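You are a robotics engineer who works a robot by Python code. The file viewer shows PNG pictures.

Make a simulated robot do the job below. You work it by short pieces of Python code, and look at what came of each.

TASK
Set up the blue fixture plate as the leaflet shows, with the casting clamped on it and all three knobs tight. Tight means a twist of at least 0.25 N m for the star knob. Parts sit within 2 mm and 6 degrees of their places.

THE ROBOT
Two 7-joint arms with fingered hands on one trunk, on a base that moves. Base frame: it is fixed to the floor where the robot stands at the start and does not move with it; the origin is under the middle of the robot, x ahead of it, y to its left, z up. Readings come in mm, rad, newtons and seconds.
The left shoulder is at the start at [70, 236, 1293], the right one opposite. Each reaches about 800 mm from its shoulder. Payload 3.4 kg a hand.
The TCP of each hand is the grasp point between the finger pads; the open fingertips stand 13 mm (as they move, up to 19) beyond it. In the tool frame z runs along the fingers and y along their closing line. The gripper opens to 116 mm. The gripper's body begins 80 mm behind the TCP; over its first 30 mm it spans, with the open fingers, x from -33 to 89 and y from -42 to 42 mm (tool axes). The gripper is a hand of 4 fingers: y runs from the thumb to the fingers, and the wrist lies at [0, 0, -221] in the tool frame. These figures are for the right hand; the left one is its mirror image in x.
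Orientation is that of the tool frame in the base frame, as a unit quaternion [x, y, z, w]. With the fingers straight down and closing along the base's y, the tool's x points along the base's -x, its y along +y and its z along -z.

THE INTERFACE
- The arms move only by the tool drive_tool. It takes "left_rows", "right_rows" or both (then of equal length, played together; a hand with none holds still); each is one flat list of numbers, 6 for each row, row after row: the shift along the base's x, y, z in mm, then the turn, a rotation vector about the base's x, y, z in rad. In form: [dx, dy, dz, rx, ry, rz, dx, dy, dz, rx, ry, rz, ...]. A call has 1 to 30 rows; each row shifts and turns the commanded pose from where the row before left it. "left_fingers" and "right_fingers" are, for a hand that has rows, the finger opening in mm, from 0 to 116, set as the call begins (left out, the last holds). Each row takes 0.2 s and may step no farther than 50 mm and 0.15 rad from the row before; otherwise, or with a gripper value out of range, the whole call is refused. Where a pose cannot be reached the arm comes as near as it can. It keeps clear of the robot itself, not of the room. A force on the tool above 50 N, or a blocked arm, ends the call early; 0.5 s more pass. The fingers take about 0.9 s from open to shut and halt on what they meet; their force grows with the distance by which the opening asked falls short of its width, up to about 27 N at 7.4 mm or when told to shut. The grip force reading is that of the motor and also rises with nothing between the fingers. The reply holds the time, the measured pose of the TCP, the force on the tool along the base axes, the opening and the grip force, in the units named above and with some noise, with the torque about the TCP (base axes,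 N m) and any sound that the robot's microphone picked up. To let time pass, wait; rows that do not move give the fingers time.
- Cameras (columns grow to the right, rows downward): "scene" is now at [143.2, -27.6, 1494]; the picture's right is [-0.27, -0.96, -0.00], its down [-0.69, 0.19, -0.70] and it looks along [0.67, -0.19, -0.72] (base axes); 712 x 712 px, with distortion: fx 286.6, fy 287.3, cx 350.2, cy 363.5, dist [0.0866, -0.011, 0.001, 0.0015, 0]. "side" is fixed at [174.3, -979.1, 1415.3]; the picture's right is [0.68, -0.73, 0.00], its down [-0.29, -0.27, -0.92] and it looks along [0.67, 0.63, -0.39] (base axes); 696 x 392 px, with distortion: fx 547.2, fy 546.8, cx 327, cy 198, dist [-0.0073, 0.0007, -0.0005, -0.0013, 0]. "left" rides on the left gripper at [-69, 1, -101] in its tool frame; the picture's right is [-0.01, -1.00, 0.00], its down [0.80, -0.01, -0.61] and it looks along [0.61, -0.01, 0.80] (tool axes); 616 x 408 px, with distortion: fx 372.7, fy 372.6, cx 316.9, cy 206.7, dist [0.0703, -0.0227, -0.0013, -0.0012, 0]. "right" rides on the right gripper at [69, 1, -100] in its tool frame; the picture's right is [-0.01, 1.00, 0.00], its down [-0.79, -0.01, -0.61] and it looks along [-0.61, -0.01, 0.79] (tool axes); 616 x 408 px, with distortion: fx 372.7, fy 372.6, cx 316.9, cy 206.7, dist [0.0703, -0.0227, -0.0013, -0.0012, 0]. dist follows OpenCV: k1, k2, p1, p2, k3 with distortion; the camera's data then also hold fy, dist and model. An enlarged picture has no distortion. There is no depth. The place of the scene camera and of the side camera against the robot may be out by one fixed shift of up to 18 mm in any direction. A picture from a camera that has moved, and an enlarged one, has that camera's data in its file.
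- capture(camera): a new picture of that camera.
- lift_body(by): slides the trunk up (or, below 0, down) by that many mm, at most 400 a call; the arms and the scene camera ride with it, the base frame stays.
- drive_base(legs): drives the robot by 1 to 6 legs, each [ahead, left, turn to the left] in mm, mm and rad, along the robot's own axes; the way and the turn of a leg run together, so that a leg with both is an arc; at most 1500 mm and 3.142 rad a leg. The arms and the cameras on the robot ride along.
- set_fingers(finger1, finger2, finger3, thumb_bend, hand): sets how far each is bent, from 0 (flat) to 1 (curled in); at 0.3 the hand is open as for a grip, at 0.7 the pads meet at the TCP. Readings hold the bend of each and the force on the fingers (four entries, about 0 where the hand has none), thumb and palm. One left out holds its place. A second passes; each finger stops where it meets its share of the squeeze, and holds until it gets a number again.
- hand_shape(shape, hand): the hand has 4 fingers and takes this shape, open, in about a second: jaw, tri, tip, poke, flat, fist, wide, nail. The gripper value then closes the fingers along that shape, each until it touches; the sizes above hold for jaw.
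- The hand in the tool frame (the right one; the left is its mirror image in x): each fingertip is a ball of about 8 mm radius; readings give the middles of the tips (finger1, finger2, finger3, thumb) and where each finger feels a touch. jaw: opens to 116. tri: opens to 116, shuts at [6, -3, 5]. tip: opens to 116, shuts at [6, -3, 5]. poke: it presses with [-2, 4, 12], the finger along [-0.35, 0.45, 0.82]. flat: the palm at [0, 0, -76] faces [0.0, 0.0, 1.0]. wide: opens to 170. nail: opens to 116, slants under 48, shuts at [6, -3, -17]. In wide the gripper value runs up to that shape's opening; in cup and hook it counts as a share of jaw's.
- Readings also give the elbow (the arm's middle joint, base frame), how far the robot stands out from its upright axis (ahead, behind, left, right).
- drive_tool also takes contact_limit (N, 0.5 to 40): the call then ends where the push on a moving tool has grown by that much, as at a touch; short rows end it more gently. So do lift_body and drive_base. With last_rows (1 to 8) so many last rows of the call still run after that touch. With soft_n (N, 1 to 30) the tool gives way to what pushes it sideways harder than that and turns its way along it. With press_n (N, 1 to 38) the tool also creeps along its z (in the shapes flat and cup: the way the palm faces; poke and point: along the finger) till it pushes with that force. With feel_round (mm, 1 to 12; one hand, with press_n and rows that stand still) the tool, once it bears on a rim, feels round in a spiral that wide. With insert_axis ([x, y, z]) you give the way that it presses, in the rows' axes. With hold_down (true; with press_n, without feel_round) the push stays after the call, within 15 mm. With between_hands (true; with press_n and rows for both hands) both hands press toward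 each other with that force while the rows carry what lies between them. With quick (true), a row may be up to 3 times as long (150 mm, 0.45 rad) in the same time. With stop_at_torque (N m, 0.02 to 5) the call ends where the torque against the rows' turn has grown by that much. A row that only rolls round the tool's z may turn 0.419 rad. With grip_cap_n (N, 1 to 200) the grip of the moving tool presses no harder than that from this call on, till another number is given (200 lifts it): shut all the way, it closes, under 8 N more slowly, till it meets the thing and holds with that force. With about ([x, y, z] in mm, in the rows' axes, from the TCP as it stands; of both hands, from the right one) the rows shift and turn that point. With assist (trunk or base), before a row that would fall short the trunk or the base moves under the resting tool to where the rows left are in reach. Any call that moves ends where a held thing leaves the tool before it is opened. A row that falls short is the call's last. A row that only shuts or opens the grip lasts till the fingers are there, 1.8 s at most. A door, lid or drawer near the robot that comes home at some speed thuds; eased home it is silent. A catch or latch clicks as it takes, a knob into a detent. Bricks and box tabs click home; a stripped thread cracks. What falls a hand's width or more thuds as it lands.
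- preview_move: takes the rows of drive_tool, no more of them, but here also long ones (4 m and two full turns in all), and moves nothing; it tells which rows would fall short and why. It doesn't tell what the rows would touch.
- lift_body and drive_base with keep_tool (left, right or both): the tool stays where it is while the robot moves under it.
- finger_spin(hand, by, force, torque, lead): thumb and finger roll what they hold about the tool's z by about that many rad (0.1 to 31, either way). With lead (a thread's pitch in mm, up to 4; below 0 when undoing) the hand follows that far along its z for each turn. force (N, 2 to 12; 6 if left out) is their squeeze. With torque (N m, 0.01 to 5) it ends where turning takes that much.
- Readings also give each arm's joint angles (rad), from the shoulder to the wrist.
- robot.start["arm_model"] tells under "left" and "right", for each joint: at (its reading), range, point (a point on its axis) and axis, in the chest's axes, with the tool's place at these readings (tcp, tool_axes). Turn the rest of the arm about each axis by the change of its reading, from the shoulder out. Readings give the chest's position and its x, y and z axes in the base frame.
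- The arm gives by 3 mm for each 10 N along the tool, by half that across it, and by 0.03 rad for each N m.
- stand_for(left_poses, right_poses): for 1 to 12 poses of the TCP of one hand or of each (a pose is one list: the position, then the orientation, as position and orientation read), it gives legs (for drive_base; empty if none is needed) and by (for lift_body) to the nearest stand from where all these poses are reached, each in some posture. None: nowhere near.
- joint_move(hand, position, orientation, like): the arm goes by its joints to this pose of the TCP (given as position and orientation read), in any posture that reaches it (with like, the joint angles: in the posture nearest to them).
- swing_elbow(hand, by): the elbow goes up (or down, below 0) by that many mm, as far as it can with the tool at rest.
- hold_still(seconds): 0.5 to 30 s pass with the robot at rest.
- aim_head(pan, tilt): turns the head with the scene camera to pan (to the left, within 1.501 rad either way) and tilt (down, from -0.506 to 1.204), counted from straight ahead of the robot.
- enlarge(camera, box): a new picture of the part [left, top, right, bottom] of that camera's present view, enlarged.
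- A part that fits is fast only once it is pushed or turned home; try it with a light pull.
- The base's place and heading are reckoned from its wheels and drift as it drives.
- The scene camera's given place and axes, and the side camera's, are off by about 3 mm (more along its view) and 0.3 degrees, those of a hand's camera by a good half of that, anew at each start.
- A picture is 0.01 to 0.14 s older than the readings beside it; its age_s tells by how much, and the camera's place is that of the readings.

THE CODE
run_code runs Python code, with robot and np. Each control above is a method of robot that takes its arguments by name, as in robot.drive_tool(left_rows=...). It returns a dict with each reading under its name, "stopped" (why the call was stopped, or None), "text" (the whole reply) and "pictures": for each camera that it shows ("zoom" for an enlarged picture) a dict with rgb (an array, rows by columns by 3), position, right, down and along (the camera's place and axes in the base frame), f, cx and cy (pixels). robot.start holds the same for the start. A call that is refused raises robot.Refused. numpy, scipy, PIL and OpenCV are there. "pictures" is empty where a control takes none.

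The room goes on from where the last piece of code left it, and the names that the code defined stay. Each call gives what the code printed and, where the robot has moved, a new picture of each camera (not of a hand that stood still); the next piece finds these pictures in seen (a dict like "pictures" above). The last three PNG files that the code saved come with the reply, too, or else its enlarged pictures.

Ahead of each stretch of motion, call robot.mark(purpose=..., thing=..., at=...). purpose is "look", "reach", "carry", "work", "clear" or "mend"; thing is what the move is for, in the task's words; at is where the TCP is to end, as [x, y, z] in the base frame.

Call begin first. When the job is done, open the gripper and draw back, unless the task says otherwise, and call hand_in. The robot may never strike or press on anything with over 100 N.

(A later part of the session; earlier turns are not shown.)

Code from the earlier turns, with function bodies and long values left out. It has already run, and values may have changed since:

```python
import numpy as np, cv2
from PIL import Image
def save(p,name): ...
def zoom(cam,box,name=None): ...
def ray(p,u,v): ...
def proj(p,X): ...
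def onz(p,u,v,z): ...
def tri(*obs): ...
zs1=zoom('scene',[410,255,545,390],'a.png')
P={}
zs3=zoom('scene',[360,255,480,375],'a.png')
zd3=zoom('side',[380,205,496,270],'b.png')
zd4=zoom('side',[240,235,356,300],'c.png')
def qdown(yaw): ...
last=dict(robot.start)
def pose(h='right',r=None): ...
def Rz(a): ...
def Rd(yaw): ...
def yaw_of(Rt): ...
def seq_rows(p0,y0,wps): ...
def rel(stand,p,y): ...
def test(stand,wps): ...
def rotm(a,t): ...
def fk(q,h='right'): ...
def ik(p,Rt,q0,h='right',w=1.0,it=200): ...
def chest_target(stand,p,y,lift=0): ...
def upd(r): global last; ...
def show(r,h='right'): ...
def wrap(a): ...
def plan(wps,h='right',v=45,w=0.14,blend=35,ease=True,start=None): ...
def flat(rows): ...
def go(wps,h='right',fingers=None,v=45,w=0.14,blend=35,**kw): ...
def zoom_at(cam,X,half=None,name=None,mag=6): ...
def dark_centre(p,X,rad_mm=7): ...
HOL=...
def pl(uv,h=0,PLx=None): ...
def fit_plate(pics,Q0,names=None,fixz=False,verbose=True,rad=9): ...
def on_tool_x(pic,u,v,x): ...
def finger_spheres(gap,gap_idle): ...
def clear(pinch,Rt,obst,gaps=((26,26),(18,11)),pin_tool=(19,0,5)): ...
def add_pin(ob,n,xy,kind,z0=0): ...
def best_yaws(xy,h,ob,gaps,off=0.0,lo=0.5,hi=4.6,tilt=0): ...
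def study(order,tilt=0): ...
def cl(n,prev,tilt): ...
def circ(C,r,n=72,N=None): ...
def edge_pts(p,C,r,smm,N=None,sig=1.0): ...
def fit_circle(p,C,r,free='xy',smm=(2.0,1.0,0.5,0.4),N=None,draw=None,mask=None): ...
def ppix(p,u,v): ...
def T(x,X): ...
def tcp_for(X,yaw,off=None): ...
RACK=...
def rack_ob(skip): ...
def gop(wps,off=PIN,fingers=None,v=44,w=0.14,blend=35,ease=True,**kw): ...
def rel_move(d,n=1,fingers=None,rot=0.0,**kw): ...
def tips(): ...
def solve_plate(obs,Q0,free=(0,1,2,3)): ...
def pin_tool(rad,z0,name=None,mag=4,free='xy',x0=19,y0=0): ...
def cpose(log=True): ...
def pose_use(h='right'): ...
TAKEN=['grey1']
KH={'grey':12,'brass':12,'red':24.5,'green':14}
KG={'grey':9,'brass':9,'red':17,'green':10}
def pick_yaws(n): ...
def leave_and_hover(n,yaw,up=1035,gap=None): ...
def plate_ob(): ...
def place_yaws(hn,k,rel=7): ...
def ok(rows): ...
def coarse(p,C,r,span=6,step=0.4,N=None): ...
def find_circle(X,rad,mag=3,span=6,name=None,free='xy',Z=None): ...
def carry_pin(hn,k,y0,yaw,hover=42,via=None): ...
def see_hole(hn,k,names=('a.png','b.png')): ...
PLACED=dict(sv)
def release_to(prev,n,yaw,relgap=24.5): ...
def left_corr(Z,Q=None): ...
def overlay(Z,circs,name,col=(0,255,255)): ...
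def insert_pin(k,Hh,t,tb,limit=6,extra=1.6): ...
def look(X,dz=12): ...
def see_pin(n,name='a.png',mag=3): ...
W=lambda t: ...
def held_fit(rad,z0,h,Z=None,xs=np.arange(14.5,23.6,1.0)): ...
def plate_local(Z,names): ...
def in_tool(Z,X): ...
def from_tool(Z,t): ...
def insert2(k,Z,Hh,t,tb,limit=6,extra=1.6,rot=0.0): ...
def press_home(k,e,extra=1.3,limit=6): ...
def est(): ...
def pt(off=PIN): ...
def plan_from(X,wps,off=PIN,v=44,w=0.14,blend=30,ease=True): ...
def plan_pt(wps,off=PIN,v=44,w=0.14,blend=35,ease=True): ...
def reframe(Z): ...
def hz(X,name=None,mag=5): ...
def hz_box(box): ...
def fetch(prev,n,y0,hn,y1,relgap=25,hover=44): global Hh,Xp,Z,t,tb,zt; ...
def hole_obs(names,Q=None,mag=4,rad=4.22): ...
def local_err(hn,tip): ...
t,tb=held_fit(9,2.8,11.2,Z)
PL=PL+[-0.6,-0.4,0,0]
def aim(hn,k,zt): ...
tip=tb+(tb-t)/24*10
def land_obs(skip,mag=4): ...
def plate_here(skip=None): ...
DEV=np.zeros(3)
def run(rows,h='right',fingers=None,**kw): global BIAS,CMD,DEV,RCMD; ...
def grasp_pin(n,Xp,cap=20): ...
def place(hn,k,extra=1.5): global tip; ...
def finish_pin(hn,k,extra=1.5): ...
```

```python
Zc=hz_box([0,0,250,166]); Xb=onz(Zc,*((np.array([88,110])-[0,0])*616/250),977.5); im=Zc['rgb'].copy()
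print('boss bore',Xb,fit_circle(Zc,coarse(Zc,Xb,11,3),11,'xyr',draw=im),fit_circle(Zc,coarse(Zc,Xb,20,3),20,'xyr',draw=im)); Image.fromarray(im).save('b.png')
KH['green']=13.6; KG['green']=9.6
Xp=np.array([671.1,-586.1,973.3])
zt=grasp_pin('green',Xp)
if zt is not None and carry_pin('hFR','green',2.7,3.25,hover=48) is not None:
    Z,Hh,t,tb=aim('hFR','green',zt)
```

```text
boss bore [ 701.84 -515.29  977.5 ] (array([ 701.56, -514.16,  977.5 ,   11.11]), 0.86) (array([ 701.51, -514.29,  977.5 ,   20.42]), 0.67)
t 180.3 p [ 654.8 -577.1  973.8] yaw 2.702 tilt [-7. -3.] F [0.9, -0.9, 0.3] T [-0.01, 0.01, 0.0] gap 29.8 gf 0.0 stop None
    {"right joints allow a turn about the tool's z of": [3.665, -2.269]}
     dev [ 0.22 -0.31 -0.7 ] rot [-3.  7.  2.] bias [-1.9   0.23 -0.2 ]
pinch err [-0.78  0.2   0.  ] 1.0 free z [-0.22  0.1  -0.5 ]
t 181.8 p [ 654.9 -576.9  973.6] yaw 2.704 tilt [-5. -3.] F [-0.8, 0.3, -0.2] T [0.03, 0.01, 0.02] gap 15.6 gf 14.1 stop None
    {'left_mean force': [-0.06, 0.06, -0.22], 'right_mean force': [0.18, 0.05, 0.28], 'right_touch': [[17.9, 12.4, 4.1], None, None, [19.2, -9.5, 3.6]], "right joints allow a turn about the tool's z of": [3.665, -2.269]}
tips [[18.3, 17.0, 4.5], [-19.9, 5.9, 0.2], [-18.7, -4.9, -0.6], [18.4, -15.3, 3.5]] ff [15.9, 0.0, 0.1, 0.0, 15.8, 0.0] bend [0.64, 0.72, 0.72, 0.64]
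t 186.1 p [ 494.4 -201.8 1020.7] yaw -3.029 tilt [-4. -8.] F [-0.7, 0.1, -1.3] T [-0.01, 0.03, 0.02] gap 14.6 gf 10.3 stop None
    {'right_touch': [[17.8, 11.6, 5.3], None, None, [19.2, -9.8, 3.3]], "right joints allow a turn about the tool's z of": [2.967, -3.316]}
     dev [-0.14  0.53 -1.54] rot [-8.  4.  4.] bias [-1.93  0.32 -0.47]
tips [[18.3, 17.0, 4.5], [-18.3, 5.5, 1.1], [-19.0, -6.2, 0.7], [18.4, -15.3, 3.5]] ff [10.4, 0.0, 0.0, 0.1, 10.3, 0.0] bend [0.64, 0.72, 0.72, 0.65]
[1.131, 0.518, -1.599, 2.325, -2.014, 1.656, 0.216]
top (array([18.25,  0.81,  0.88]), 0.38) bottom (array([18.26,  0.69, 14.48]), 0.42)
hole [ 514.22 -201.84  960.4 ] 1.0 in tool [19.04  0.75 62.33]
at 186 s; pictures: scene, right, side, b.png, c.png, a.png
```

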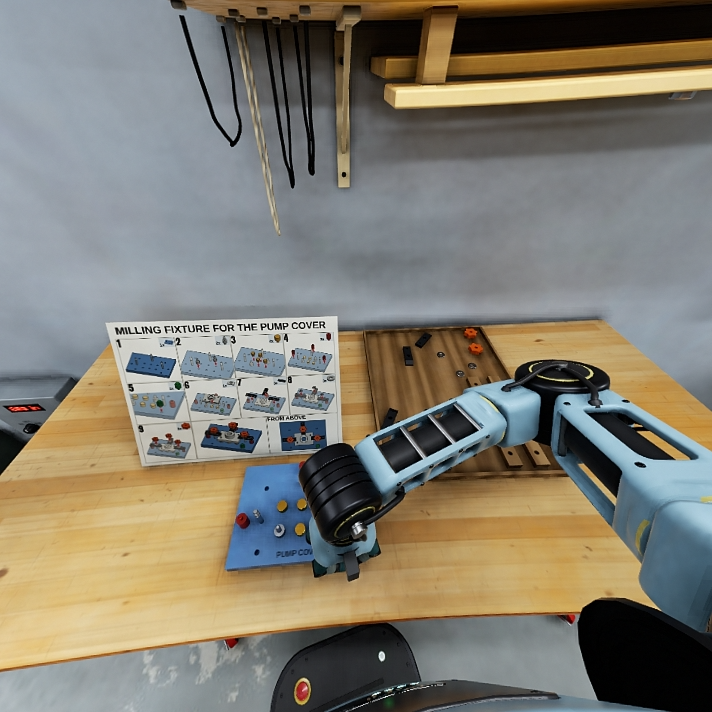

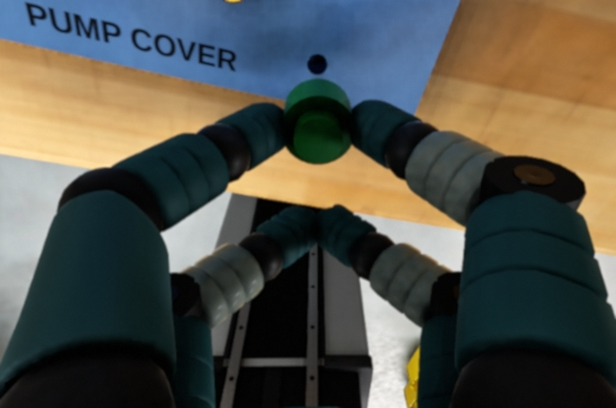

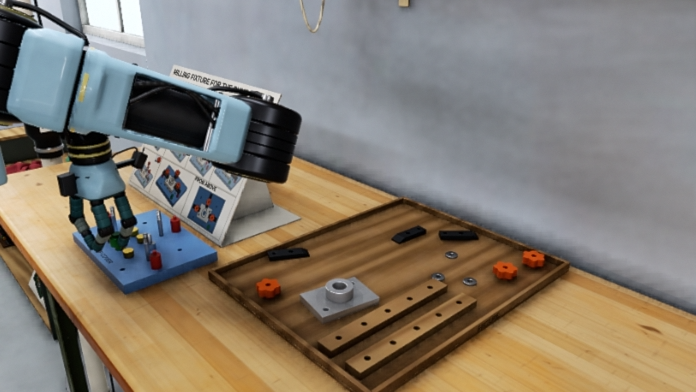

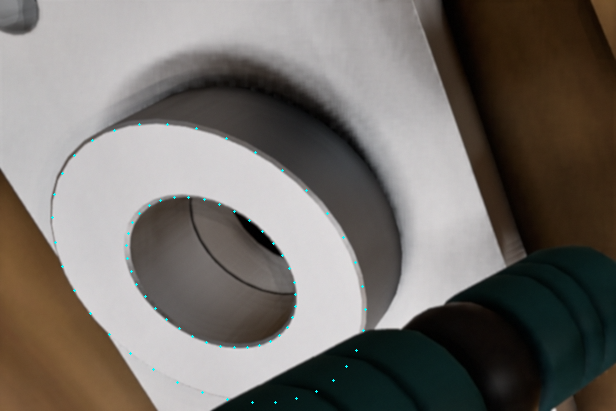

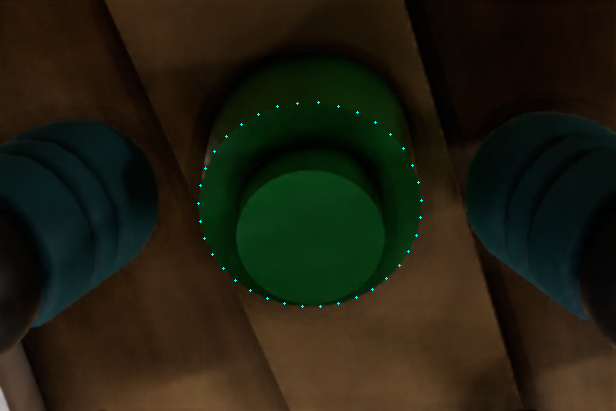

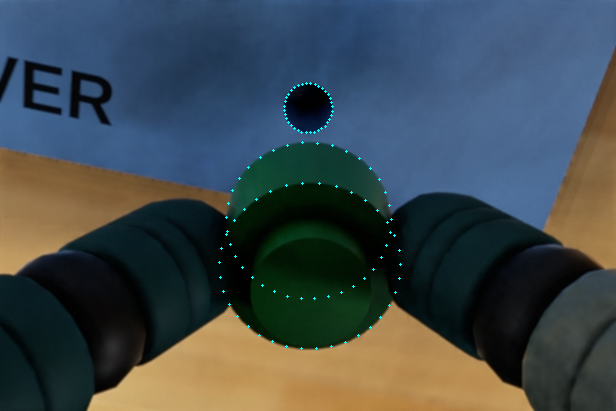

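```python
Zh=hz_box([0,0,616,408]); Hh_hover=Hh.copy()
print(place('hFR','green'))
```

```text
t 188.0 p [ 496.3 -201.6  989.4] yaw -3.027 tilt [-4. -8.] F [-0.6, -0.3, -1.5] T [0.0, 0.03, 0.01] gap 14.6 gf 10.2 stop None
    {'right_touch': [[18.6, 11.6, 4.7], None, None, [18.4, -10.2, 3.6]], "right joints allow a turn about the tool's z of": [3.142, -3.316]}
     dev [0.94 0.98 0.39] rot [-8.  4.  6.] bias [-1.76  0.49 -0.4 ]
no landmarks seen
unsure
False
at 188 s; pictures: scene, right, side, 733_zoom.png, 736_zoom.png
```

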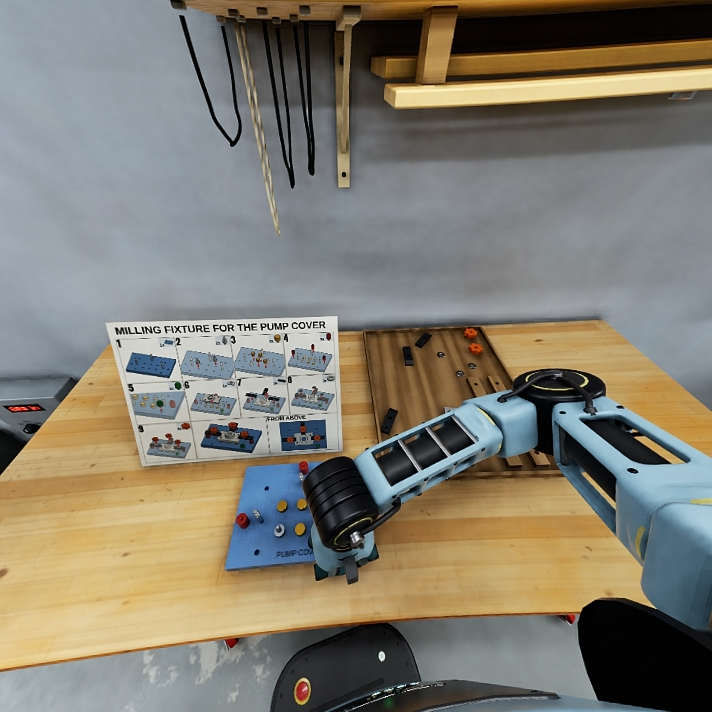

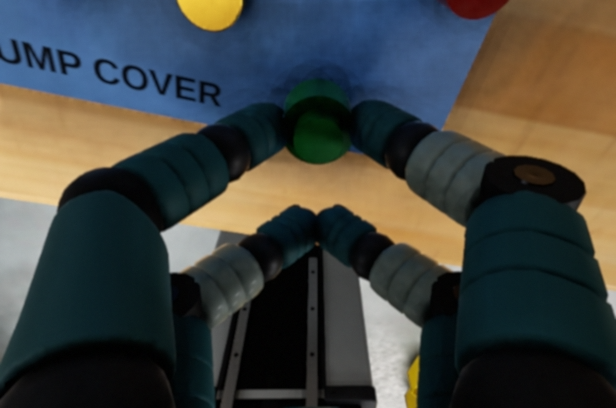

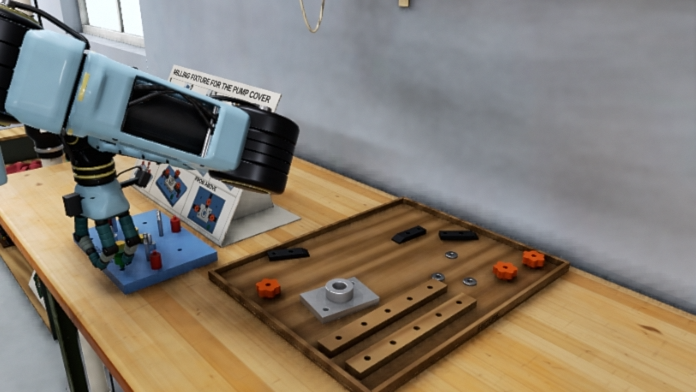

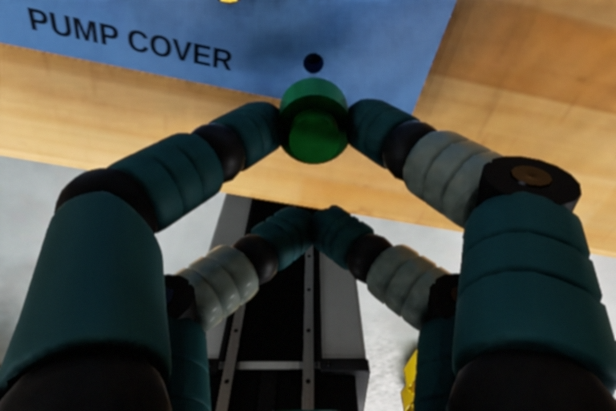

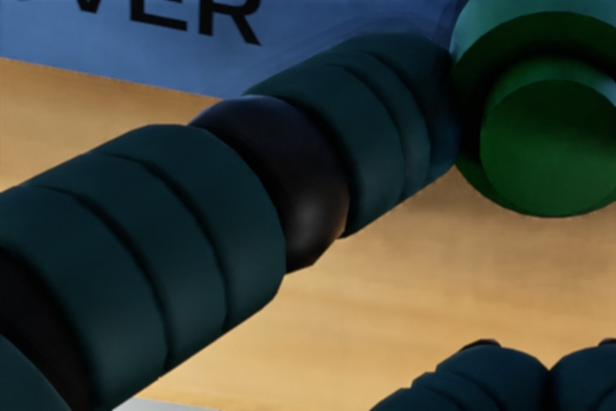

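```python
def rectify(p,C,half,res=0.2,yaw=0.0):
    a=np.arange(-half[0],half[0],res); b=np.arange(-half[1],half[1],res); A_,B_=np.meshgrid(a,b)
    X=np.array(C)+Rz(yaw).apply(np.stack([A_.ravel(),B_.ravel(),0*A_.ravel()],1)); uv=proj(p,X).astype(np.float32)
    return cv2.remap(p['rgb'],uv[:,0].reshape(A_.shape),uv[:,1].reshape(A_.shape),cv2.INTER_CUBIC)
def plane_shift(p1,p2,C,half,res=0.2,m=5):
    a=rectify(p1,C,half,res)[:,:,2].astype(np.float32); b=rectify(p2,C,(half[0]+m,half[1]+m),res)[:,:,2].astype(np.float32)
    s=cv2.matchTemplate(b,a,cv2.TM_CCOEFF_NORMED); k=np.unravel_index(s.argmax(),s.shape)
    return np.array([k[1]*res-m,k[0]*res-m,0]),s.max()
Zn=hz_box([0,0,616,408])
sh,sc=plane_shift(Zh,Zn,pl((-71,-25)),(7,14)); sh2,sc2=plane_shift(Zh,Zn,pl((-71,5)),(7,12)); print(sh,sc,sh2,sc2)
e=Hh_hover+sh-pt(tip); print('err',e)
if sc>0.8 and np.linalg.norm(e[:2])<1.3:
    e[:2]*=0.85; press_home('green',e,1.8); look(Hh)
```

```text
[-0.6  0.   0. ] 0.9683459 [-0.6 -0.2  0. ] 0.98517954
err [-0.66 -0.55 -3.57]
t 189.6 p [ 495.9 -203.3  973.8] yaw -3.029 tilt [-2. -4.] F [0.0, 1.7, 2.0] T [0.02, 0.0, 0.02] gap 14.6 gf 10.3 stop None
    {'right_touch': [[17.7, 10.5, 5.0], None, None, [18.3, -10.0, 3.5]], "right joints allow a turn about the tool's z of": [3.316, -3.491]}
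     dev [ 0.32 -0.3   0.8 ] rot [-4.  2.  4.] bias [-1.7   0.44 -0.26]
tips [[18.3, 17.0, 4.5], [-18.3, 5.5, 1.1], [-19.0, -6.2, 0.7], [18.4, -15.3, 3.5]] ff [10.7, 0.0, 0.0, 0.0, 11.9, 0.1] bend [0.64, 0.72, 0.72, 0.65]
at 190 s; pictures: scene, right, side, b.png, c.png
```

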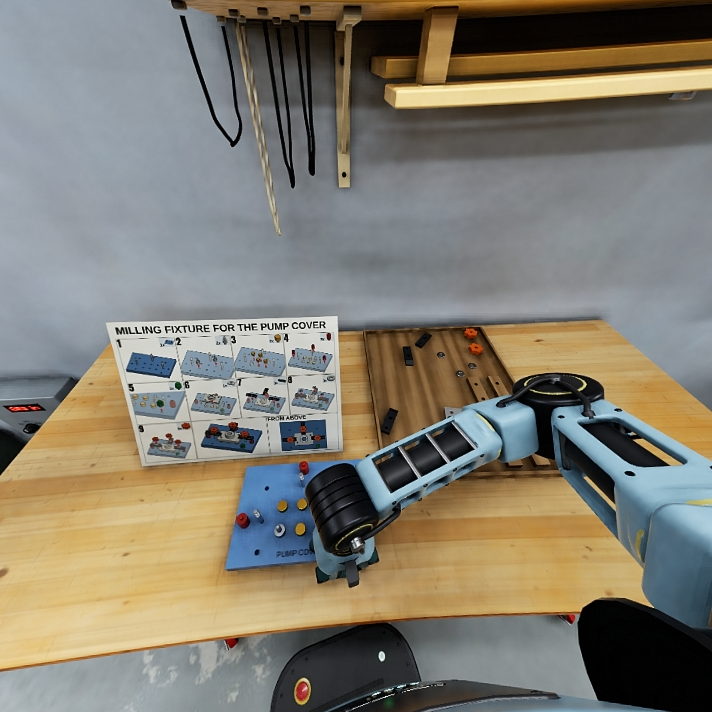

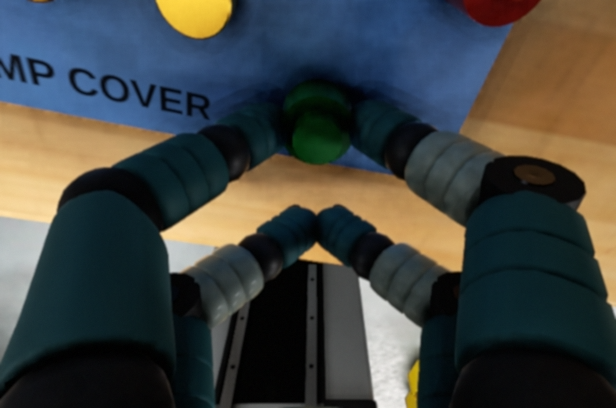

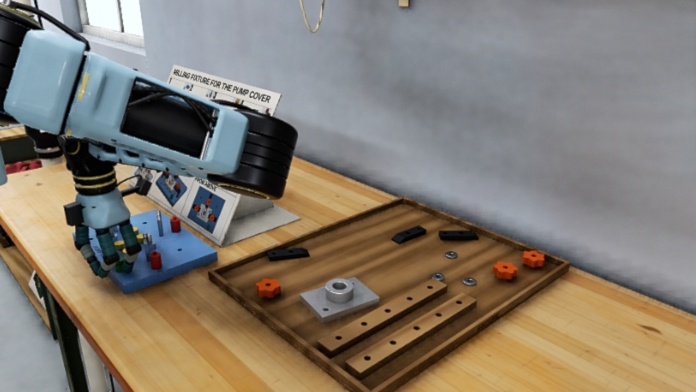

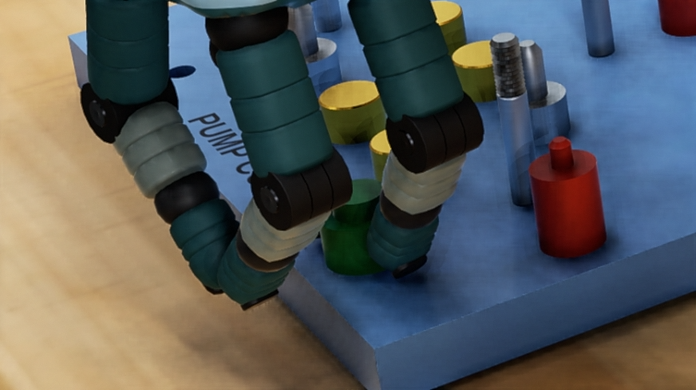

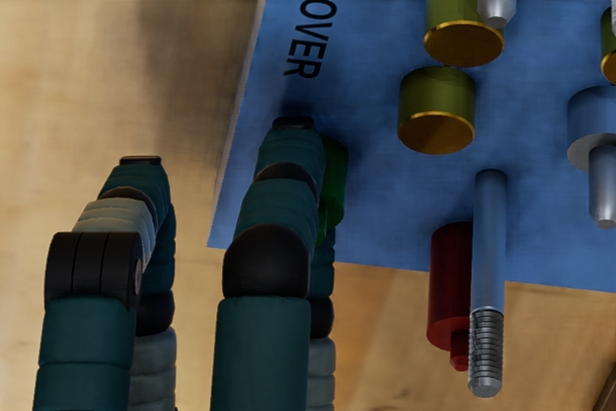

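```python
PLACED['hFR']='green'
cc=[onz(zs1,*uv,953) for uv in [(187,335),(311,335),(357,448),(225,447)]]; print([round(float(np.linalg.norm(cc[i]-cc[(i+1)%4])),1) for i in range(4)], np.arctan2(*(cc[0]-cc[3])[1::-1]),np.arctan2(*(cc[1]-cc[2])[1::-1]))
d=P['ch1']-P['ch2']; CA=np.arctan2(d[1],d[0])-np.arctan2(20,36); print('long axis',CA)
CC=np.array([701.8,-514.0,977.5]); yc=CA+np.pi
C0=np.array([0,0,5.])
robot.mark(purpose='clear',thing='green stop',at=[496,-203,1030])
up=np.array([[0,0,0,0,0,0],[0,0,8,0,0,0],[0,0,18,0,0,0],[0,0,26,0,0,0]],float)
run(up,fingers=30)
robot.mark(purpose='reach',thing='casting',at=[702,-514,975])
X0=pt(C0)
r=gop([([X0[0],X0[1],1045],None),([CC[0],CC[1],1040],yc),([CC[0],CC[1],1003],yc)],off=C0,fingers=44,blend=25)
def cast_holes(C,a,z): return [np.r_[C[:2],z]+Rz(a).apply([s*36,s*20,0]) for s in (1,-1)]
def see_casting(C,a,ztop):
    Cb,q,Z,im=find_circle(np.r_[C[:2],ztop],11.1,mag=2.5,span=4); f=fit_circle(Z,Cb,11.1,'xyz',smm=(.5,.4)); print('bore',Cb,q,f)
    hs=[]; ims=[im]
    for Hx in cast_holes(Cb,a,ztop-18):
        Ch,q,Zz,im=find_circle(Hx,4.55,mag=4,span=3); print('hole',Ch,q,'guess',Hx); hs.append((Ch,q)); ims.append(im)
    Image.fromarray(np.hstack([cv2.resize(i,(462,306)) for i in ims])).save('a.png'); return Cb,hs
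Cb,hs=see_casting(CC,CA,977.5)
zoom_at('left',pl((-20,0),10),name='b.png',mag=3.5)
```

```text
[71.8, 99.4, 70.3, 98.6] -0.2898682954094334 -0.3051037996766743
long axis -0.2903193948782897
t 191.7 p [ 494.6 -203.1 1024.9] yaw -3.029 tilt [-2. -4.] F [0.0, -0.4, 0.1] T [0.01, 0.03, 0.0] gap 30.8 gf 0.1 stop None
    {"right joints allow a turn about the tool's z of": [2.967, -3.316]}
     dev [-0.59 -0.62 -0.66] rot [-4.  2.  4.] bias [-1.81  0.33 -0.38]
t 195.3 p [ 702.2 -513.3 1006.7] yaw 2.855 tilt [-3. -4.] F [-0.2, -0.7, 0.0] T [0.01, -0.03, -0.02] gap 44.1 gf 0.1 stop None
    {"right joints allow a turn about the tool's z of": [3.665, -2.269]}
     dev [ 0.83  0.37 -1.37] rot [-4.  3.  3.] bias [-1.66  0.4  -0.62]
bore [ 700.92 -512.25  977.5 ] 0.78 (array([ 701.04, -512.26,  977.74,   11.1 ]), 0.76)
hole [ 741.23 -503.33  959.5 ] 0.69 guess [ 741.14 -503.39  959.5 ]
hole [ 660.9  -521.15  959.5 ] 1.0 guess [ 660.7  -521.11  959.5 ]
at 195 s; pictures: scene, right, side, a.png, b.png
```

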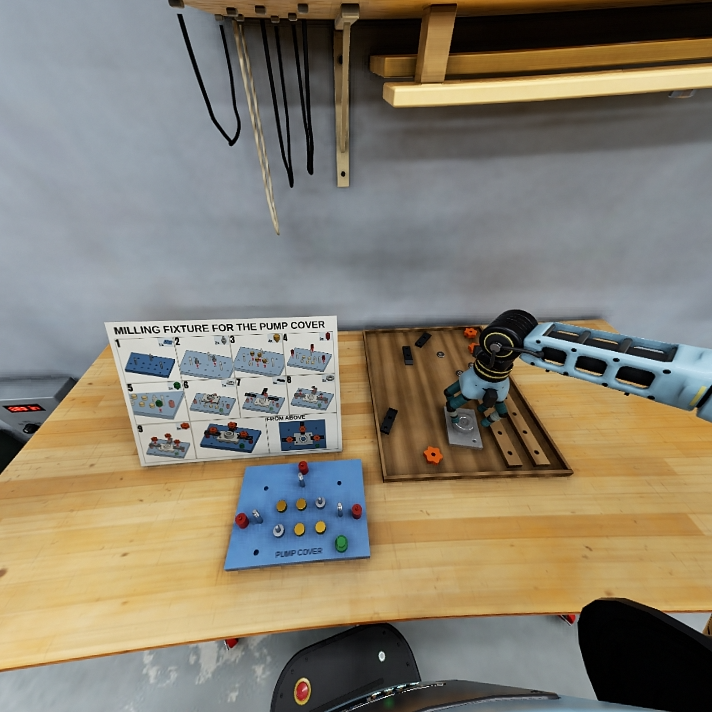

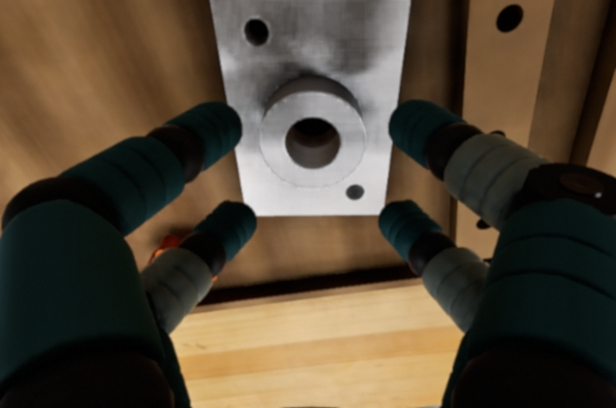

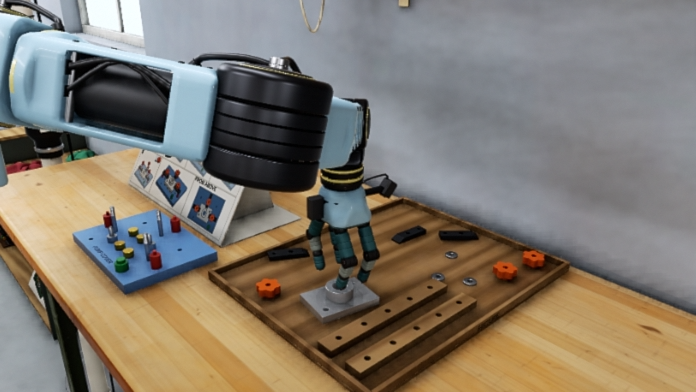

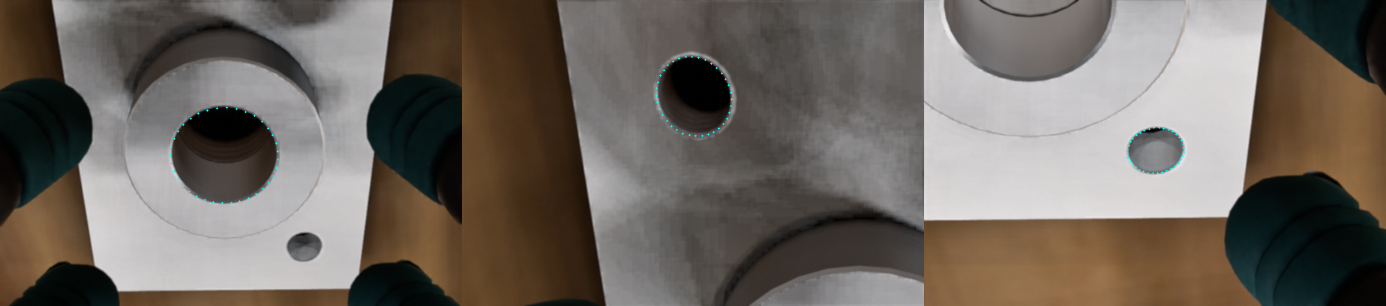

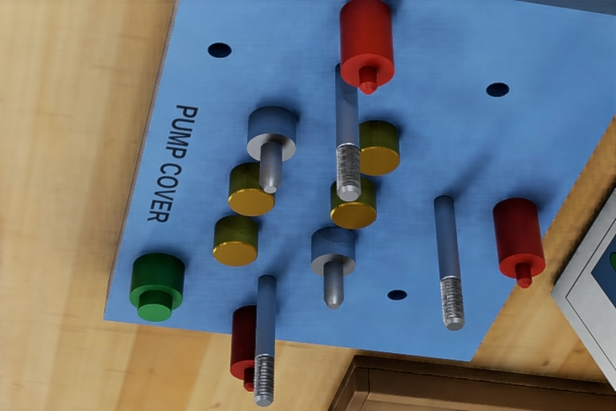

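```python
Cg=np.array([701.0,-512.25,969.8])+0.7*DEV*[1,1,0]
r=gop([(Cg+[0,0,16],None),(Cg,None)],off=C0,v=14,blend=5)
Cb,q,Z,im=find_circle(np.r_[pt(C0)[:2],977.5],11.1,mag=2.5,span=4); print(in_tool(Z,Cb),q)
e=Cb-pt(C0); e[2]=0
if np.linalg.norm(e)>1.5: rel_move(e*0.85,1)
r=rel_move([0,0,0],1,fingers=16,grip_cap_n=27); tips()
```

```text
t 196.4 p [ 701.5 -511.6  975.8] yaw 2.853 tilt [-3. -4.] F [-0.1, 0.7, 0.4] T [0.01, -0.01, -0.03] gap 44.1 gf 0.1 stop None
    {"right joints allow a turn about the tool's z of": [3.665, -2.269]}
     dev [0.12 0.99 0.8 ] rot [-4.  3.  1.] bias [-1.64  0.57 -0.48]
[ 1.13  0.74 -2.56] 0.78
t 198.3 p [ 701.5 -512.3  975. ] yaw 2.855 tilt [-3. -4.] F [-0.1, -0.6, 0.3] T [0.01, -0.01, -0.02] gap 24.0 gf 18.9 stop None
    {'left_mean force': [-0.06, -0.1, 0.02], 'right_mean force': [0.03, -0.14, 0.03], 'right_touch': [[15.5, 14.8, 3.9], [-15.1, 13.4, 3.5], [-14.4, -13.4, 3.1], [16.0, -12.8, 2.2]], "right joints allow a turn about the tool's z of": [3.665, -2.269]}
tips [[19.4, 18.1, 3.9], [-18.5, 17.0, 3.0], [-19.2, -17.5, 2.9], [19.4, -17.1, 2.3]] ff [16.1, 14.7, 14.2, 0.0, 13.7, 0.0] bend [0.64, 0.64, 0.64, 0.62]
at 198 s; pictures: scene, right, side, 759_zoom.png
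```

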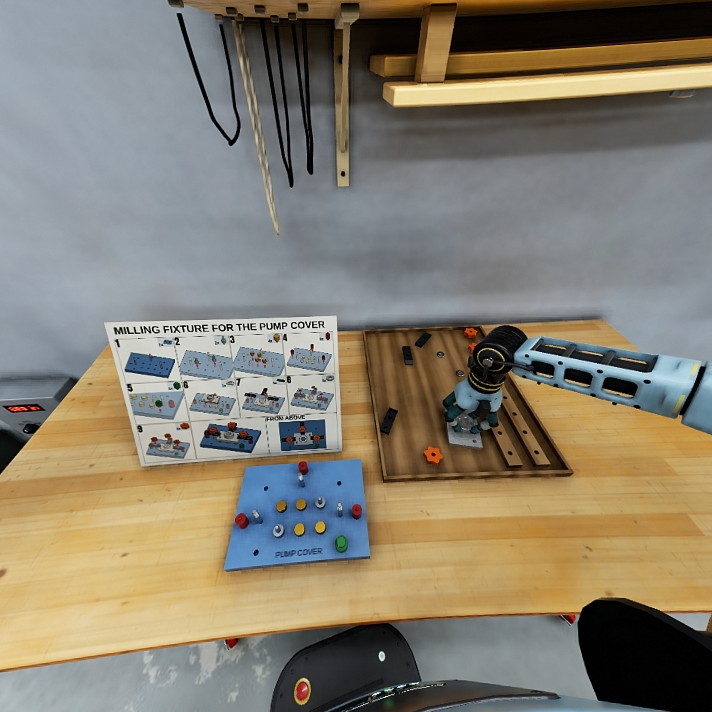

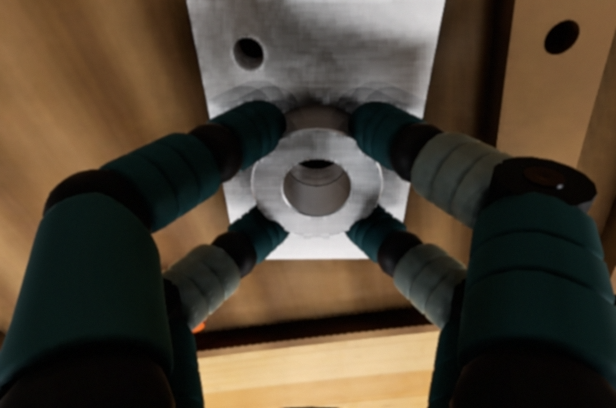

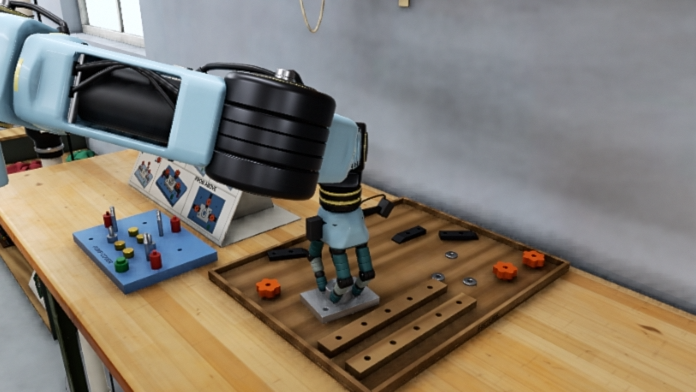

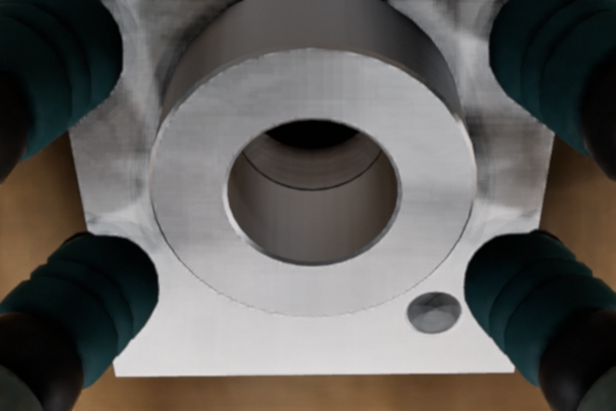

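```python
Cp=pl((-20,0)); yp=PL[3]+np.pi/2; T0=np.zeros(3)
robot.mark(purpose='carry',thing='casting onto the locating pins',at=[float(Cp[0]),float(Cp[1]),1000])
r=run([[0,0,4,0,0,0],[0,0,8,0,0,0]]); tips()
X0=pt(T0)
if min(np.array(last['right_finger forces'])[[0,1,2,4]])>4:
    rows=plan_pt([([X0[0],X0[1],1062],None),([Cp[0],Cp[1],1068],yp),([Cp[0],Cp[1],1026],yp)],off=T0,v=38,blend=25)
    if ok(rows): run(rows); tips()
Z=hz_box([150,0,480,218]); 
def held_casting():
    p,Rt=est()
    Cb,q,Z,im=find_circle(p+Rt.apply([0.3,0.3,-2.5]),11.1,mag=2.5,span=3); f=fit_circle(Z,Cb,11.1,'xyz',smm=(.5,.4)); print('bore',in_tool(Z,Cb),q,in_tool(Z,f[0][:3]),f[1])
    Ch,q,Z2,im2=find_circle(p+Rt.apply([36.3,-19.7,15.5]),4.55,mag=4,span=3); print('hole',in_tool(Z2,Ch),q,'dist',np.linalg.norm((Ch-Cb)[:2]))
    Image.fromarray(np.hstack([im,im2])).save('a.png'); return in_tool(Z,Cb),in_tool(Z2,Ch)
cb,ch=held_casting()
HIDDEN={'f1','f2','f3','b1','b2','b3'}; Q=plate_here()
zoom_at('side',Cp+[0,0,30],name='b.png',mag=5); zoom_at('left',Cp+[0,0,30],name='c.png',mag=4)
```

```text
t 199.9 p [ 700.3 -511.2  986.9] yaw 2.855 tilt [-3. -4.] F [-0.3, 0.9, -2.1] T [0.01, -0.02, 0.05] gap 23.7 gf 26.9 stop None
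    {'right_touch': [[15.2, 13.9, 3.8], [-15.4, 12.7, 3.4], [-16.0, -13.3, 2.8], [16.5, -12.6, 2.8]], "right joints allow a turn about the tool's z of": [3.665, -2.269]}
     dev [-0.87  0.05  0.32] rot [-4.  3.  3.] bias [-1.79  0.58 -0.42]
tips [[19.0, 17.1, 4.6], [-18.5, 17.0, 3.0], [-19.2, -17.5, 2.9], [18.3, -16.1, 2.4]] ff [24.6, 23.4, 23.2, 0.1, 22.5, 0.1] bend [0.64, 0.64, 0.65, 0.62]
t 204.4 p [ 567.2 -134.7 1024.8] yaw 1.463 tilt [-5.  3.] F [-0.1, 0.0, -2.2] T [0.03, 0.05, 0.02] gap 24.1 gf 27.0 stop None
    {'right_touch': [[14.6, 13.5, 3.7], [-14.8, 12.7, 3.0], [-14.9, -13.7, 3.0], [15.7, -13.7, 2.8]], "right joints allow a turn about the tool's z of": [1.396, -4.887]}
     dev [-0.44 -0.25 -0.72] rot [ 3.  5. -1.] bias [-1.87  0.54 -0.55]
tips [[19.1, 17.1, 2.8], [-19.1, 15.9, 2.9], [-19.0, -15.7, 2.5], [18.3, -16.1, 2.4]] ff [27.6, 27.2, 29.0, 0.0, 27.3, 0.0] bend [0.64, 0.65, 0.65, 0.62]
bore [ 0.24 -0.2  -2.5 ] 0.72 [-0.67 -0.06 -1.07] 0.94
hole [ 36.14 -19.7   15.5 ] 0.81 dist 40.857832554828484
['hL', 'hB', 'hBL', 'sL'] plate shift [-0.57 -0.31  1.1 ] res 0.35
at 204 s; pictures: scene, right, side, a.png, b.png, c.png
```

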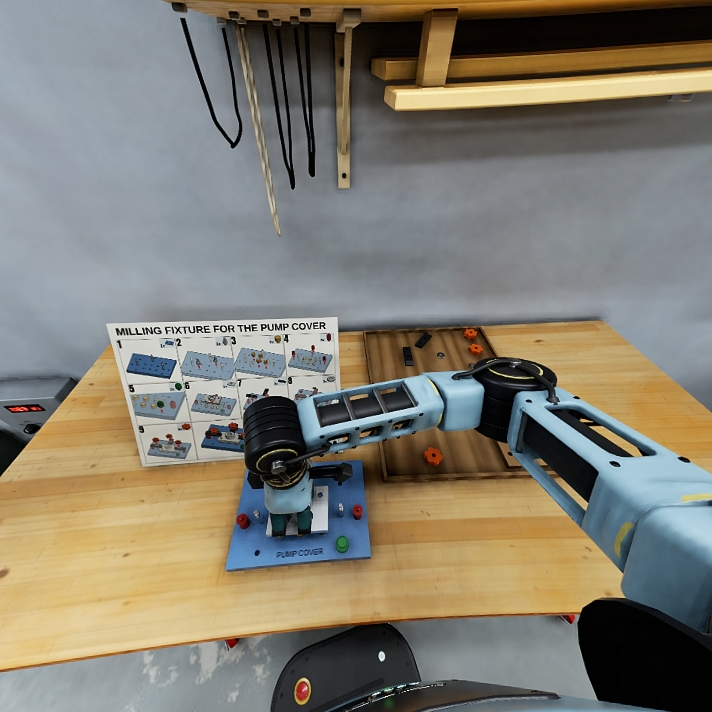

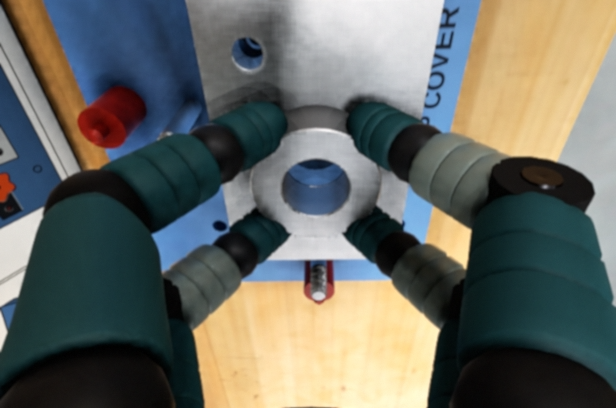

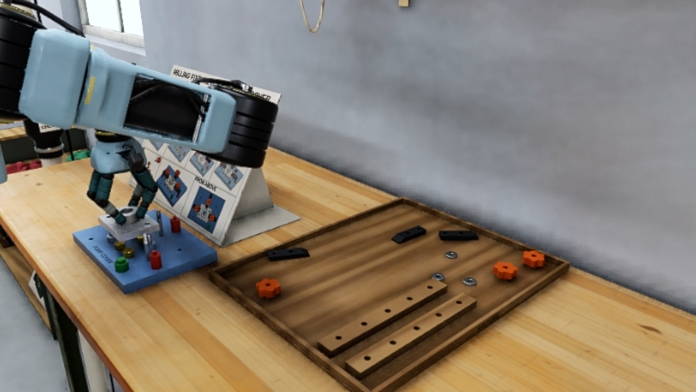

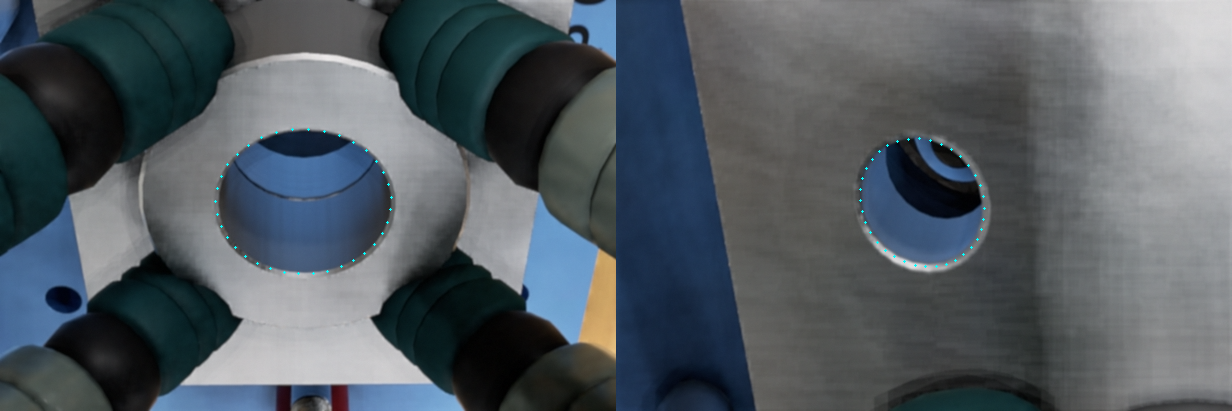

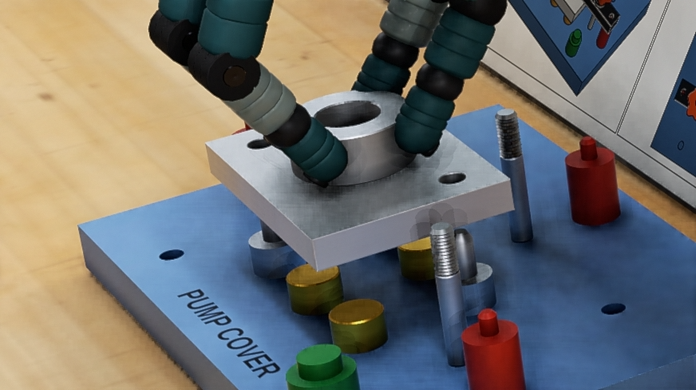

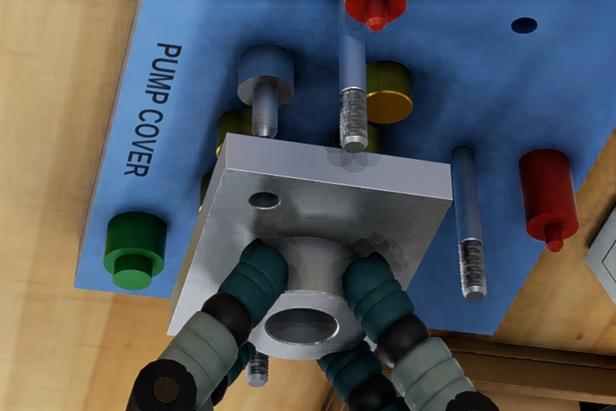

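```python
p,Rt=est()
e_c=pl((-20,0),0,Q)-(p+Rt.apply([0.1,-0.1,27.5])); e_h=pl(HOL['b3'],0,Q)-(p+Rt.apply([ch[0],ch[1],27.5])); print(e_c,e_h)
lat=(e_c+e_h)[:2]/2+0.5*DEV[:2]
dz=e_c[2]+12-1.5
robot.mark(purpose='work',thing='seat the casting on the pins and rests',at=[float(v) for v in p+[lat[0],lat[1],dz]])
n=9
rows=[[lat[0],lat[1],-1.5,0,0,0.004]]+[[0,0,(dz+1.5)/n,0,0,0]]*n
r=run(rows,contact_limit=8); tips()
Q=plate_here(); print('bottom over plate',(pt([0,0,27.5])-pl((-20,0),0,Q)))
zoom_at('side',Cp+[0,0,20],name='b.png',mag=5); zoom_at('left',Cp+[0,0,20],name='c.png',mag=4)
```

```text
[ -0.58  -0.16 -36.87] [ -0.18  -0.16 -36.87]
t 207.1 p [ 566.4 -134.9 1000.8] yaw 1.470 tilt [-4.  2.] F [-0.6, 1.2, -3.5] T [0.03, 0.0, -0.01] gap 24.1 gf 26.4 stop None
    {'right_touch': [[14.7, 13.0, 3.2], [-15.9, 13.6, 3.5], [-16.5, -13.7, 2.2], [16.1, -13.2, 3.3]], "right joints allow a turn about the tool's z of": [1.571, -4.887]}
     dev [-0.65 -0.12  0.69] rot [2. 4. 2.] bias [-1.99  0.51 -0.43]
tips [[19.1, 17.1, 2.8], [-19.1, 15.9, 2.9], [-19.0, -15.7, 2.5], [18.3, -16.1, 2.4]] ff [27.6, 27.6, 29.9, 0.0, 27.9, 0.1] bend [0.64, 0.65, 0.65, 0.62]
['hL', 'hB', 'sL'] plate shift [-0.51 -0.19 -0.01] res 0.56
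bottom over plate [-0.29 -0.16 11.74]
at 207 s; pictures: scene, right, side, b.png, c.png
```

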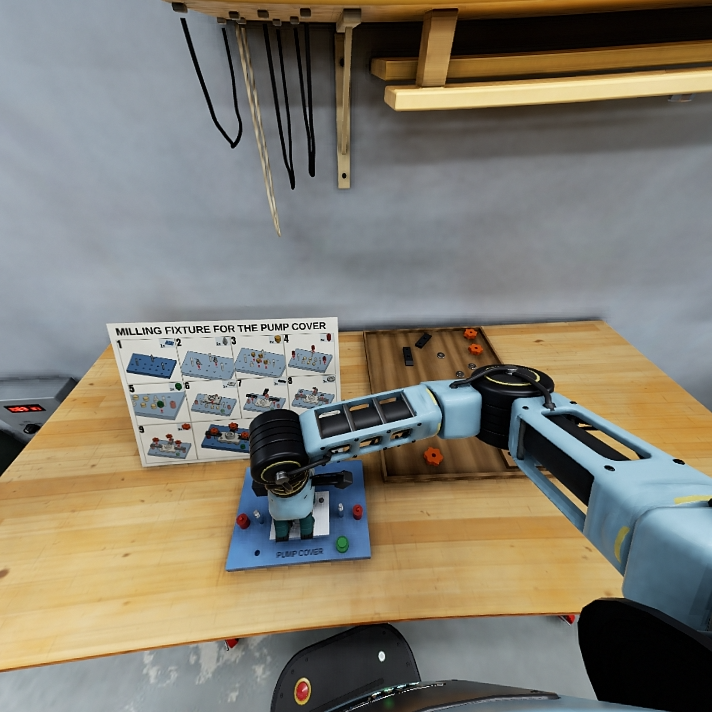

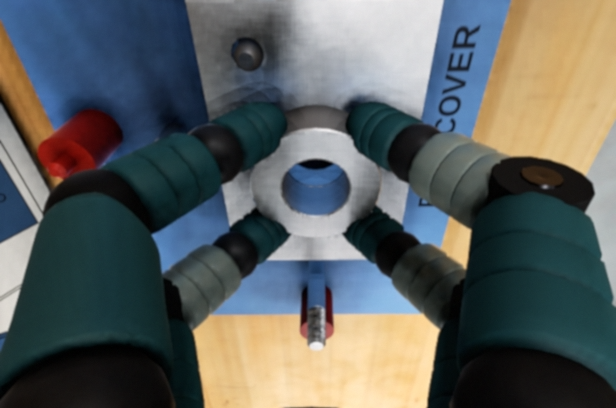

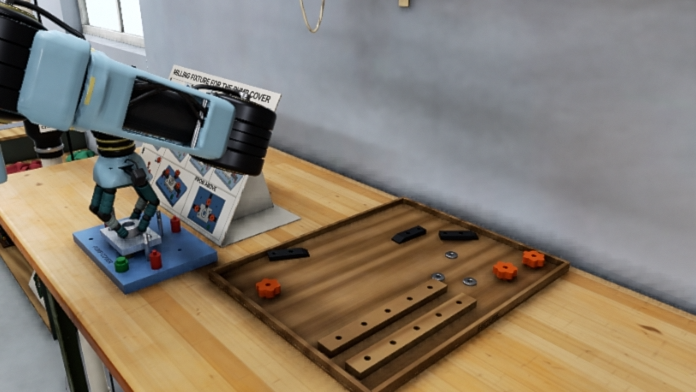

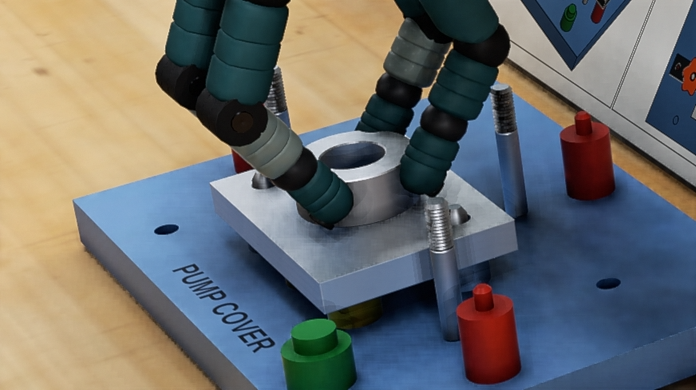

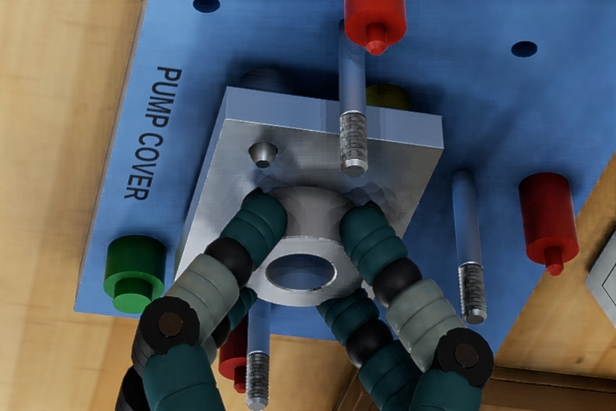

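```python
r=run([[0,0,-1.0,0,0,0]]*3,contact_limit=8); tips()
CL={}
for n,zd,a,b,c,d in [('A',zd4,(252,436),(305,98),(240,473),(204,109)),('B',zd3,(294,198),(166,167),(282,171),(232,141)),('C',zd3,(359,125),(485,168),(341,146),(390,168))]:
    s,e1=tri((zs3,*a),(zd,*b)); h,e2=tri((zs3,*c),(zd,*d)); dd=s-h
    CL[n]=(s,h); print(n,s,h,e1,e2,'dist',np.linalg.norm(dd[:2]),'nose dir',np.arctan2(dd[1],dd[0]))
s,h=CL['C']; a=np.arctan2(*(s-h)[1::-1])
for nm,uv,z in [('heel top far',(353,154),s[2]),('heel top near',(366,184),s[2]),('bevel far',(542,155),s[2]),('bevel near',(556,184),s[2]),('heel bottom near',(364,210),941.6),('nose bottom near',(591,209),941.6),('nose top near',(592,199),945)]:
    print(nm,Rz(-a).apply(onz(zd3,*uv,z)-s))
print('wall top inner',onz(zs3,215,480,951.4),onz(zs3,150,335,951.4),'outer',onz(zs3,205,480,951.4))
zoom_at('scene',[720,-335,955],name='a.png')
```

```text
t 208.3 p [ 567.6 -134.4  999.7] yaw 1.470 tilt [-3.  3.] F [0.1, -0.3, 4.6] T [0.01, -0.03, 0.01] gap 24.2 gf 27.3 stop None
    {'right_touch': [[15.0, 13.1, 3.4], [-14.8, 12.9, 3.2], [-16.2, -12.6, 2.8], [15.8, -12.9, 3.3]], "right joints allow a turn about the tool's z of": [1.571, -4.887]}
     dev [0.1  0.05 2.71] rot [3. 3. 2.] bias [-1.97  0.52  0.05]
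tips [[19.1, 17.1, 2.8], [-19.1, 15.9, 2.9], [-19.0, -15.7, 2.5], [18.3, -16.1, 2.4]] ff [28.8, 28.4, 31.4, 0.1, 29.2, 0.1] bend [0.65, 0.65, 0.65, 0.62]
A [ 751.98 -356.89  950.58] [ 727.17 -340.19  950.56] [0.5, 0.5] [0.3, 0.3] dist 29.90593514287831 nose dir -0.5927321600262703
B [ 950.09 -466.39  951.38] [ 979.32 -471.38  951.7 ] [0.9, 0.9] [1.1, 1.1] dist 29.657970393149263 nose dir 2.97253752680352
C [1017.95 -539.99  951.24] [ 997.39 -518.28  951.37] [1.0, 1.0] [0.9, 0.9] dist 29.90330667484082 nose dir -0.8122406307685186
heel top far [-40.25   8.25   0.  ]
heel top near [-40.33 -12.47   0.  ]
bevel far [19.31  6.92  0.  ]
bevel near [ 18.61 -13.1    0.  ]
heel bottom near [-39.95 -11.4   -9.64]
nose bottom near [ 30.99 -11.48  -9.64]
nose top near [ 30.98 -11.28  -6.24]
wall top inner [ 725.15 -326.15  951.4 ] [ 845.91 -337.48  951.4 ] outer [ 726.46 -321.48  951.4 ]
at 208 s; pictures: scene, side, a.png
```

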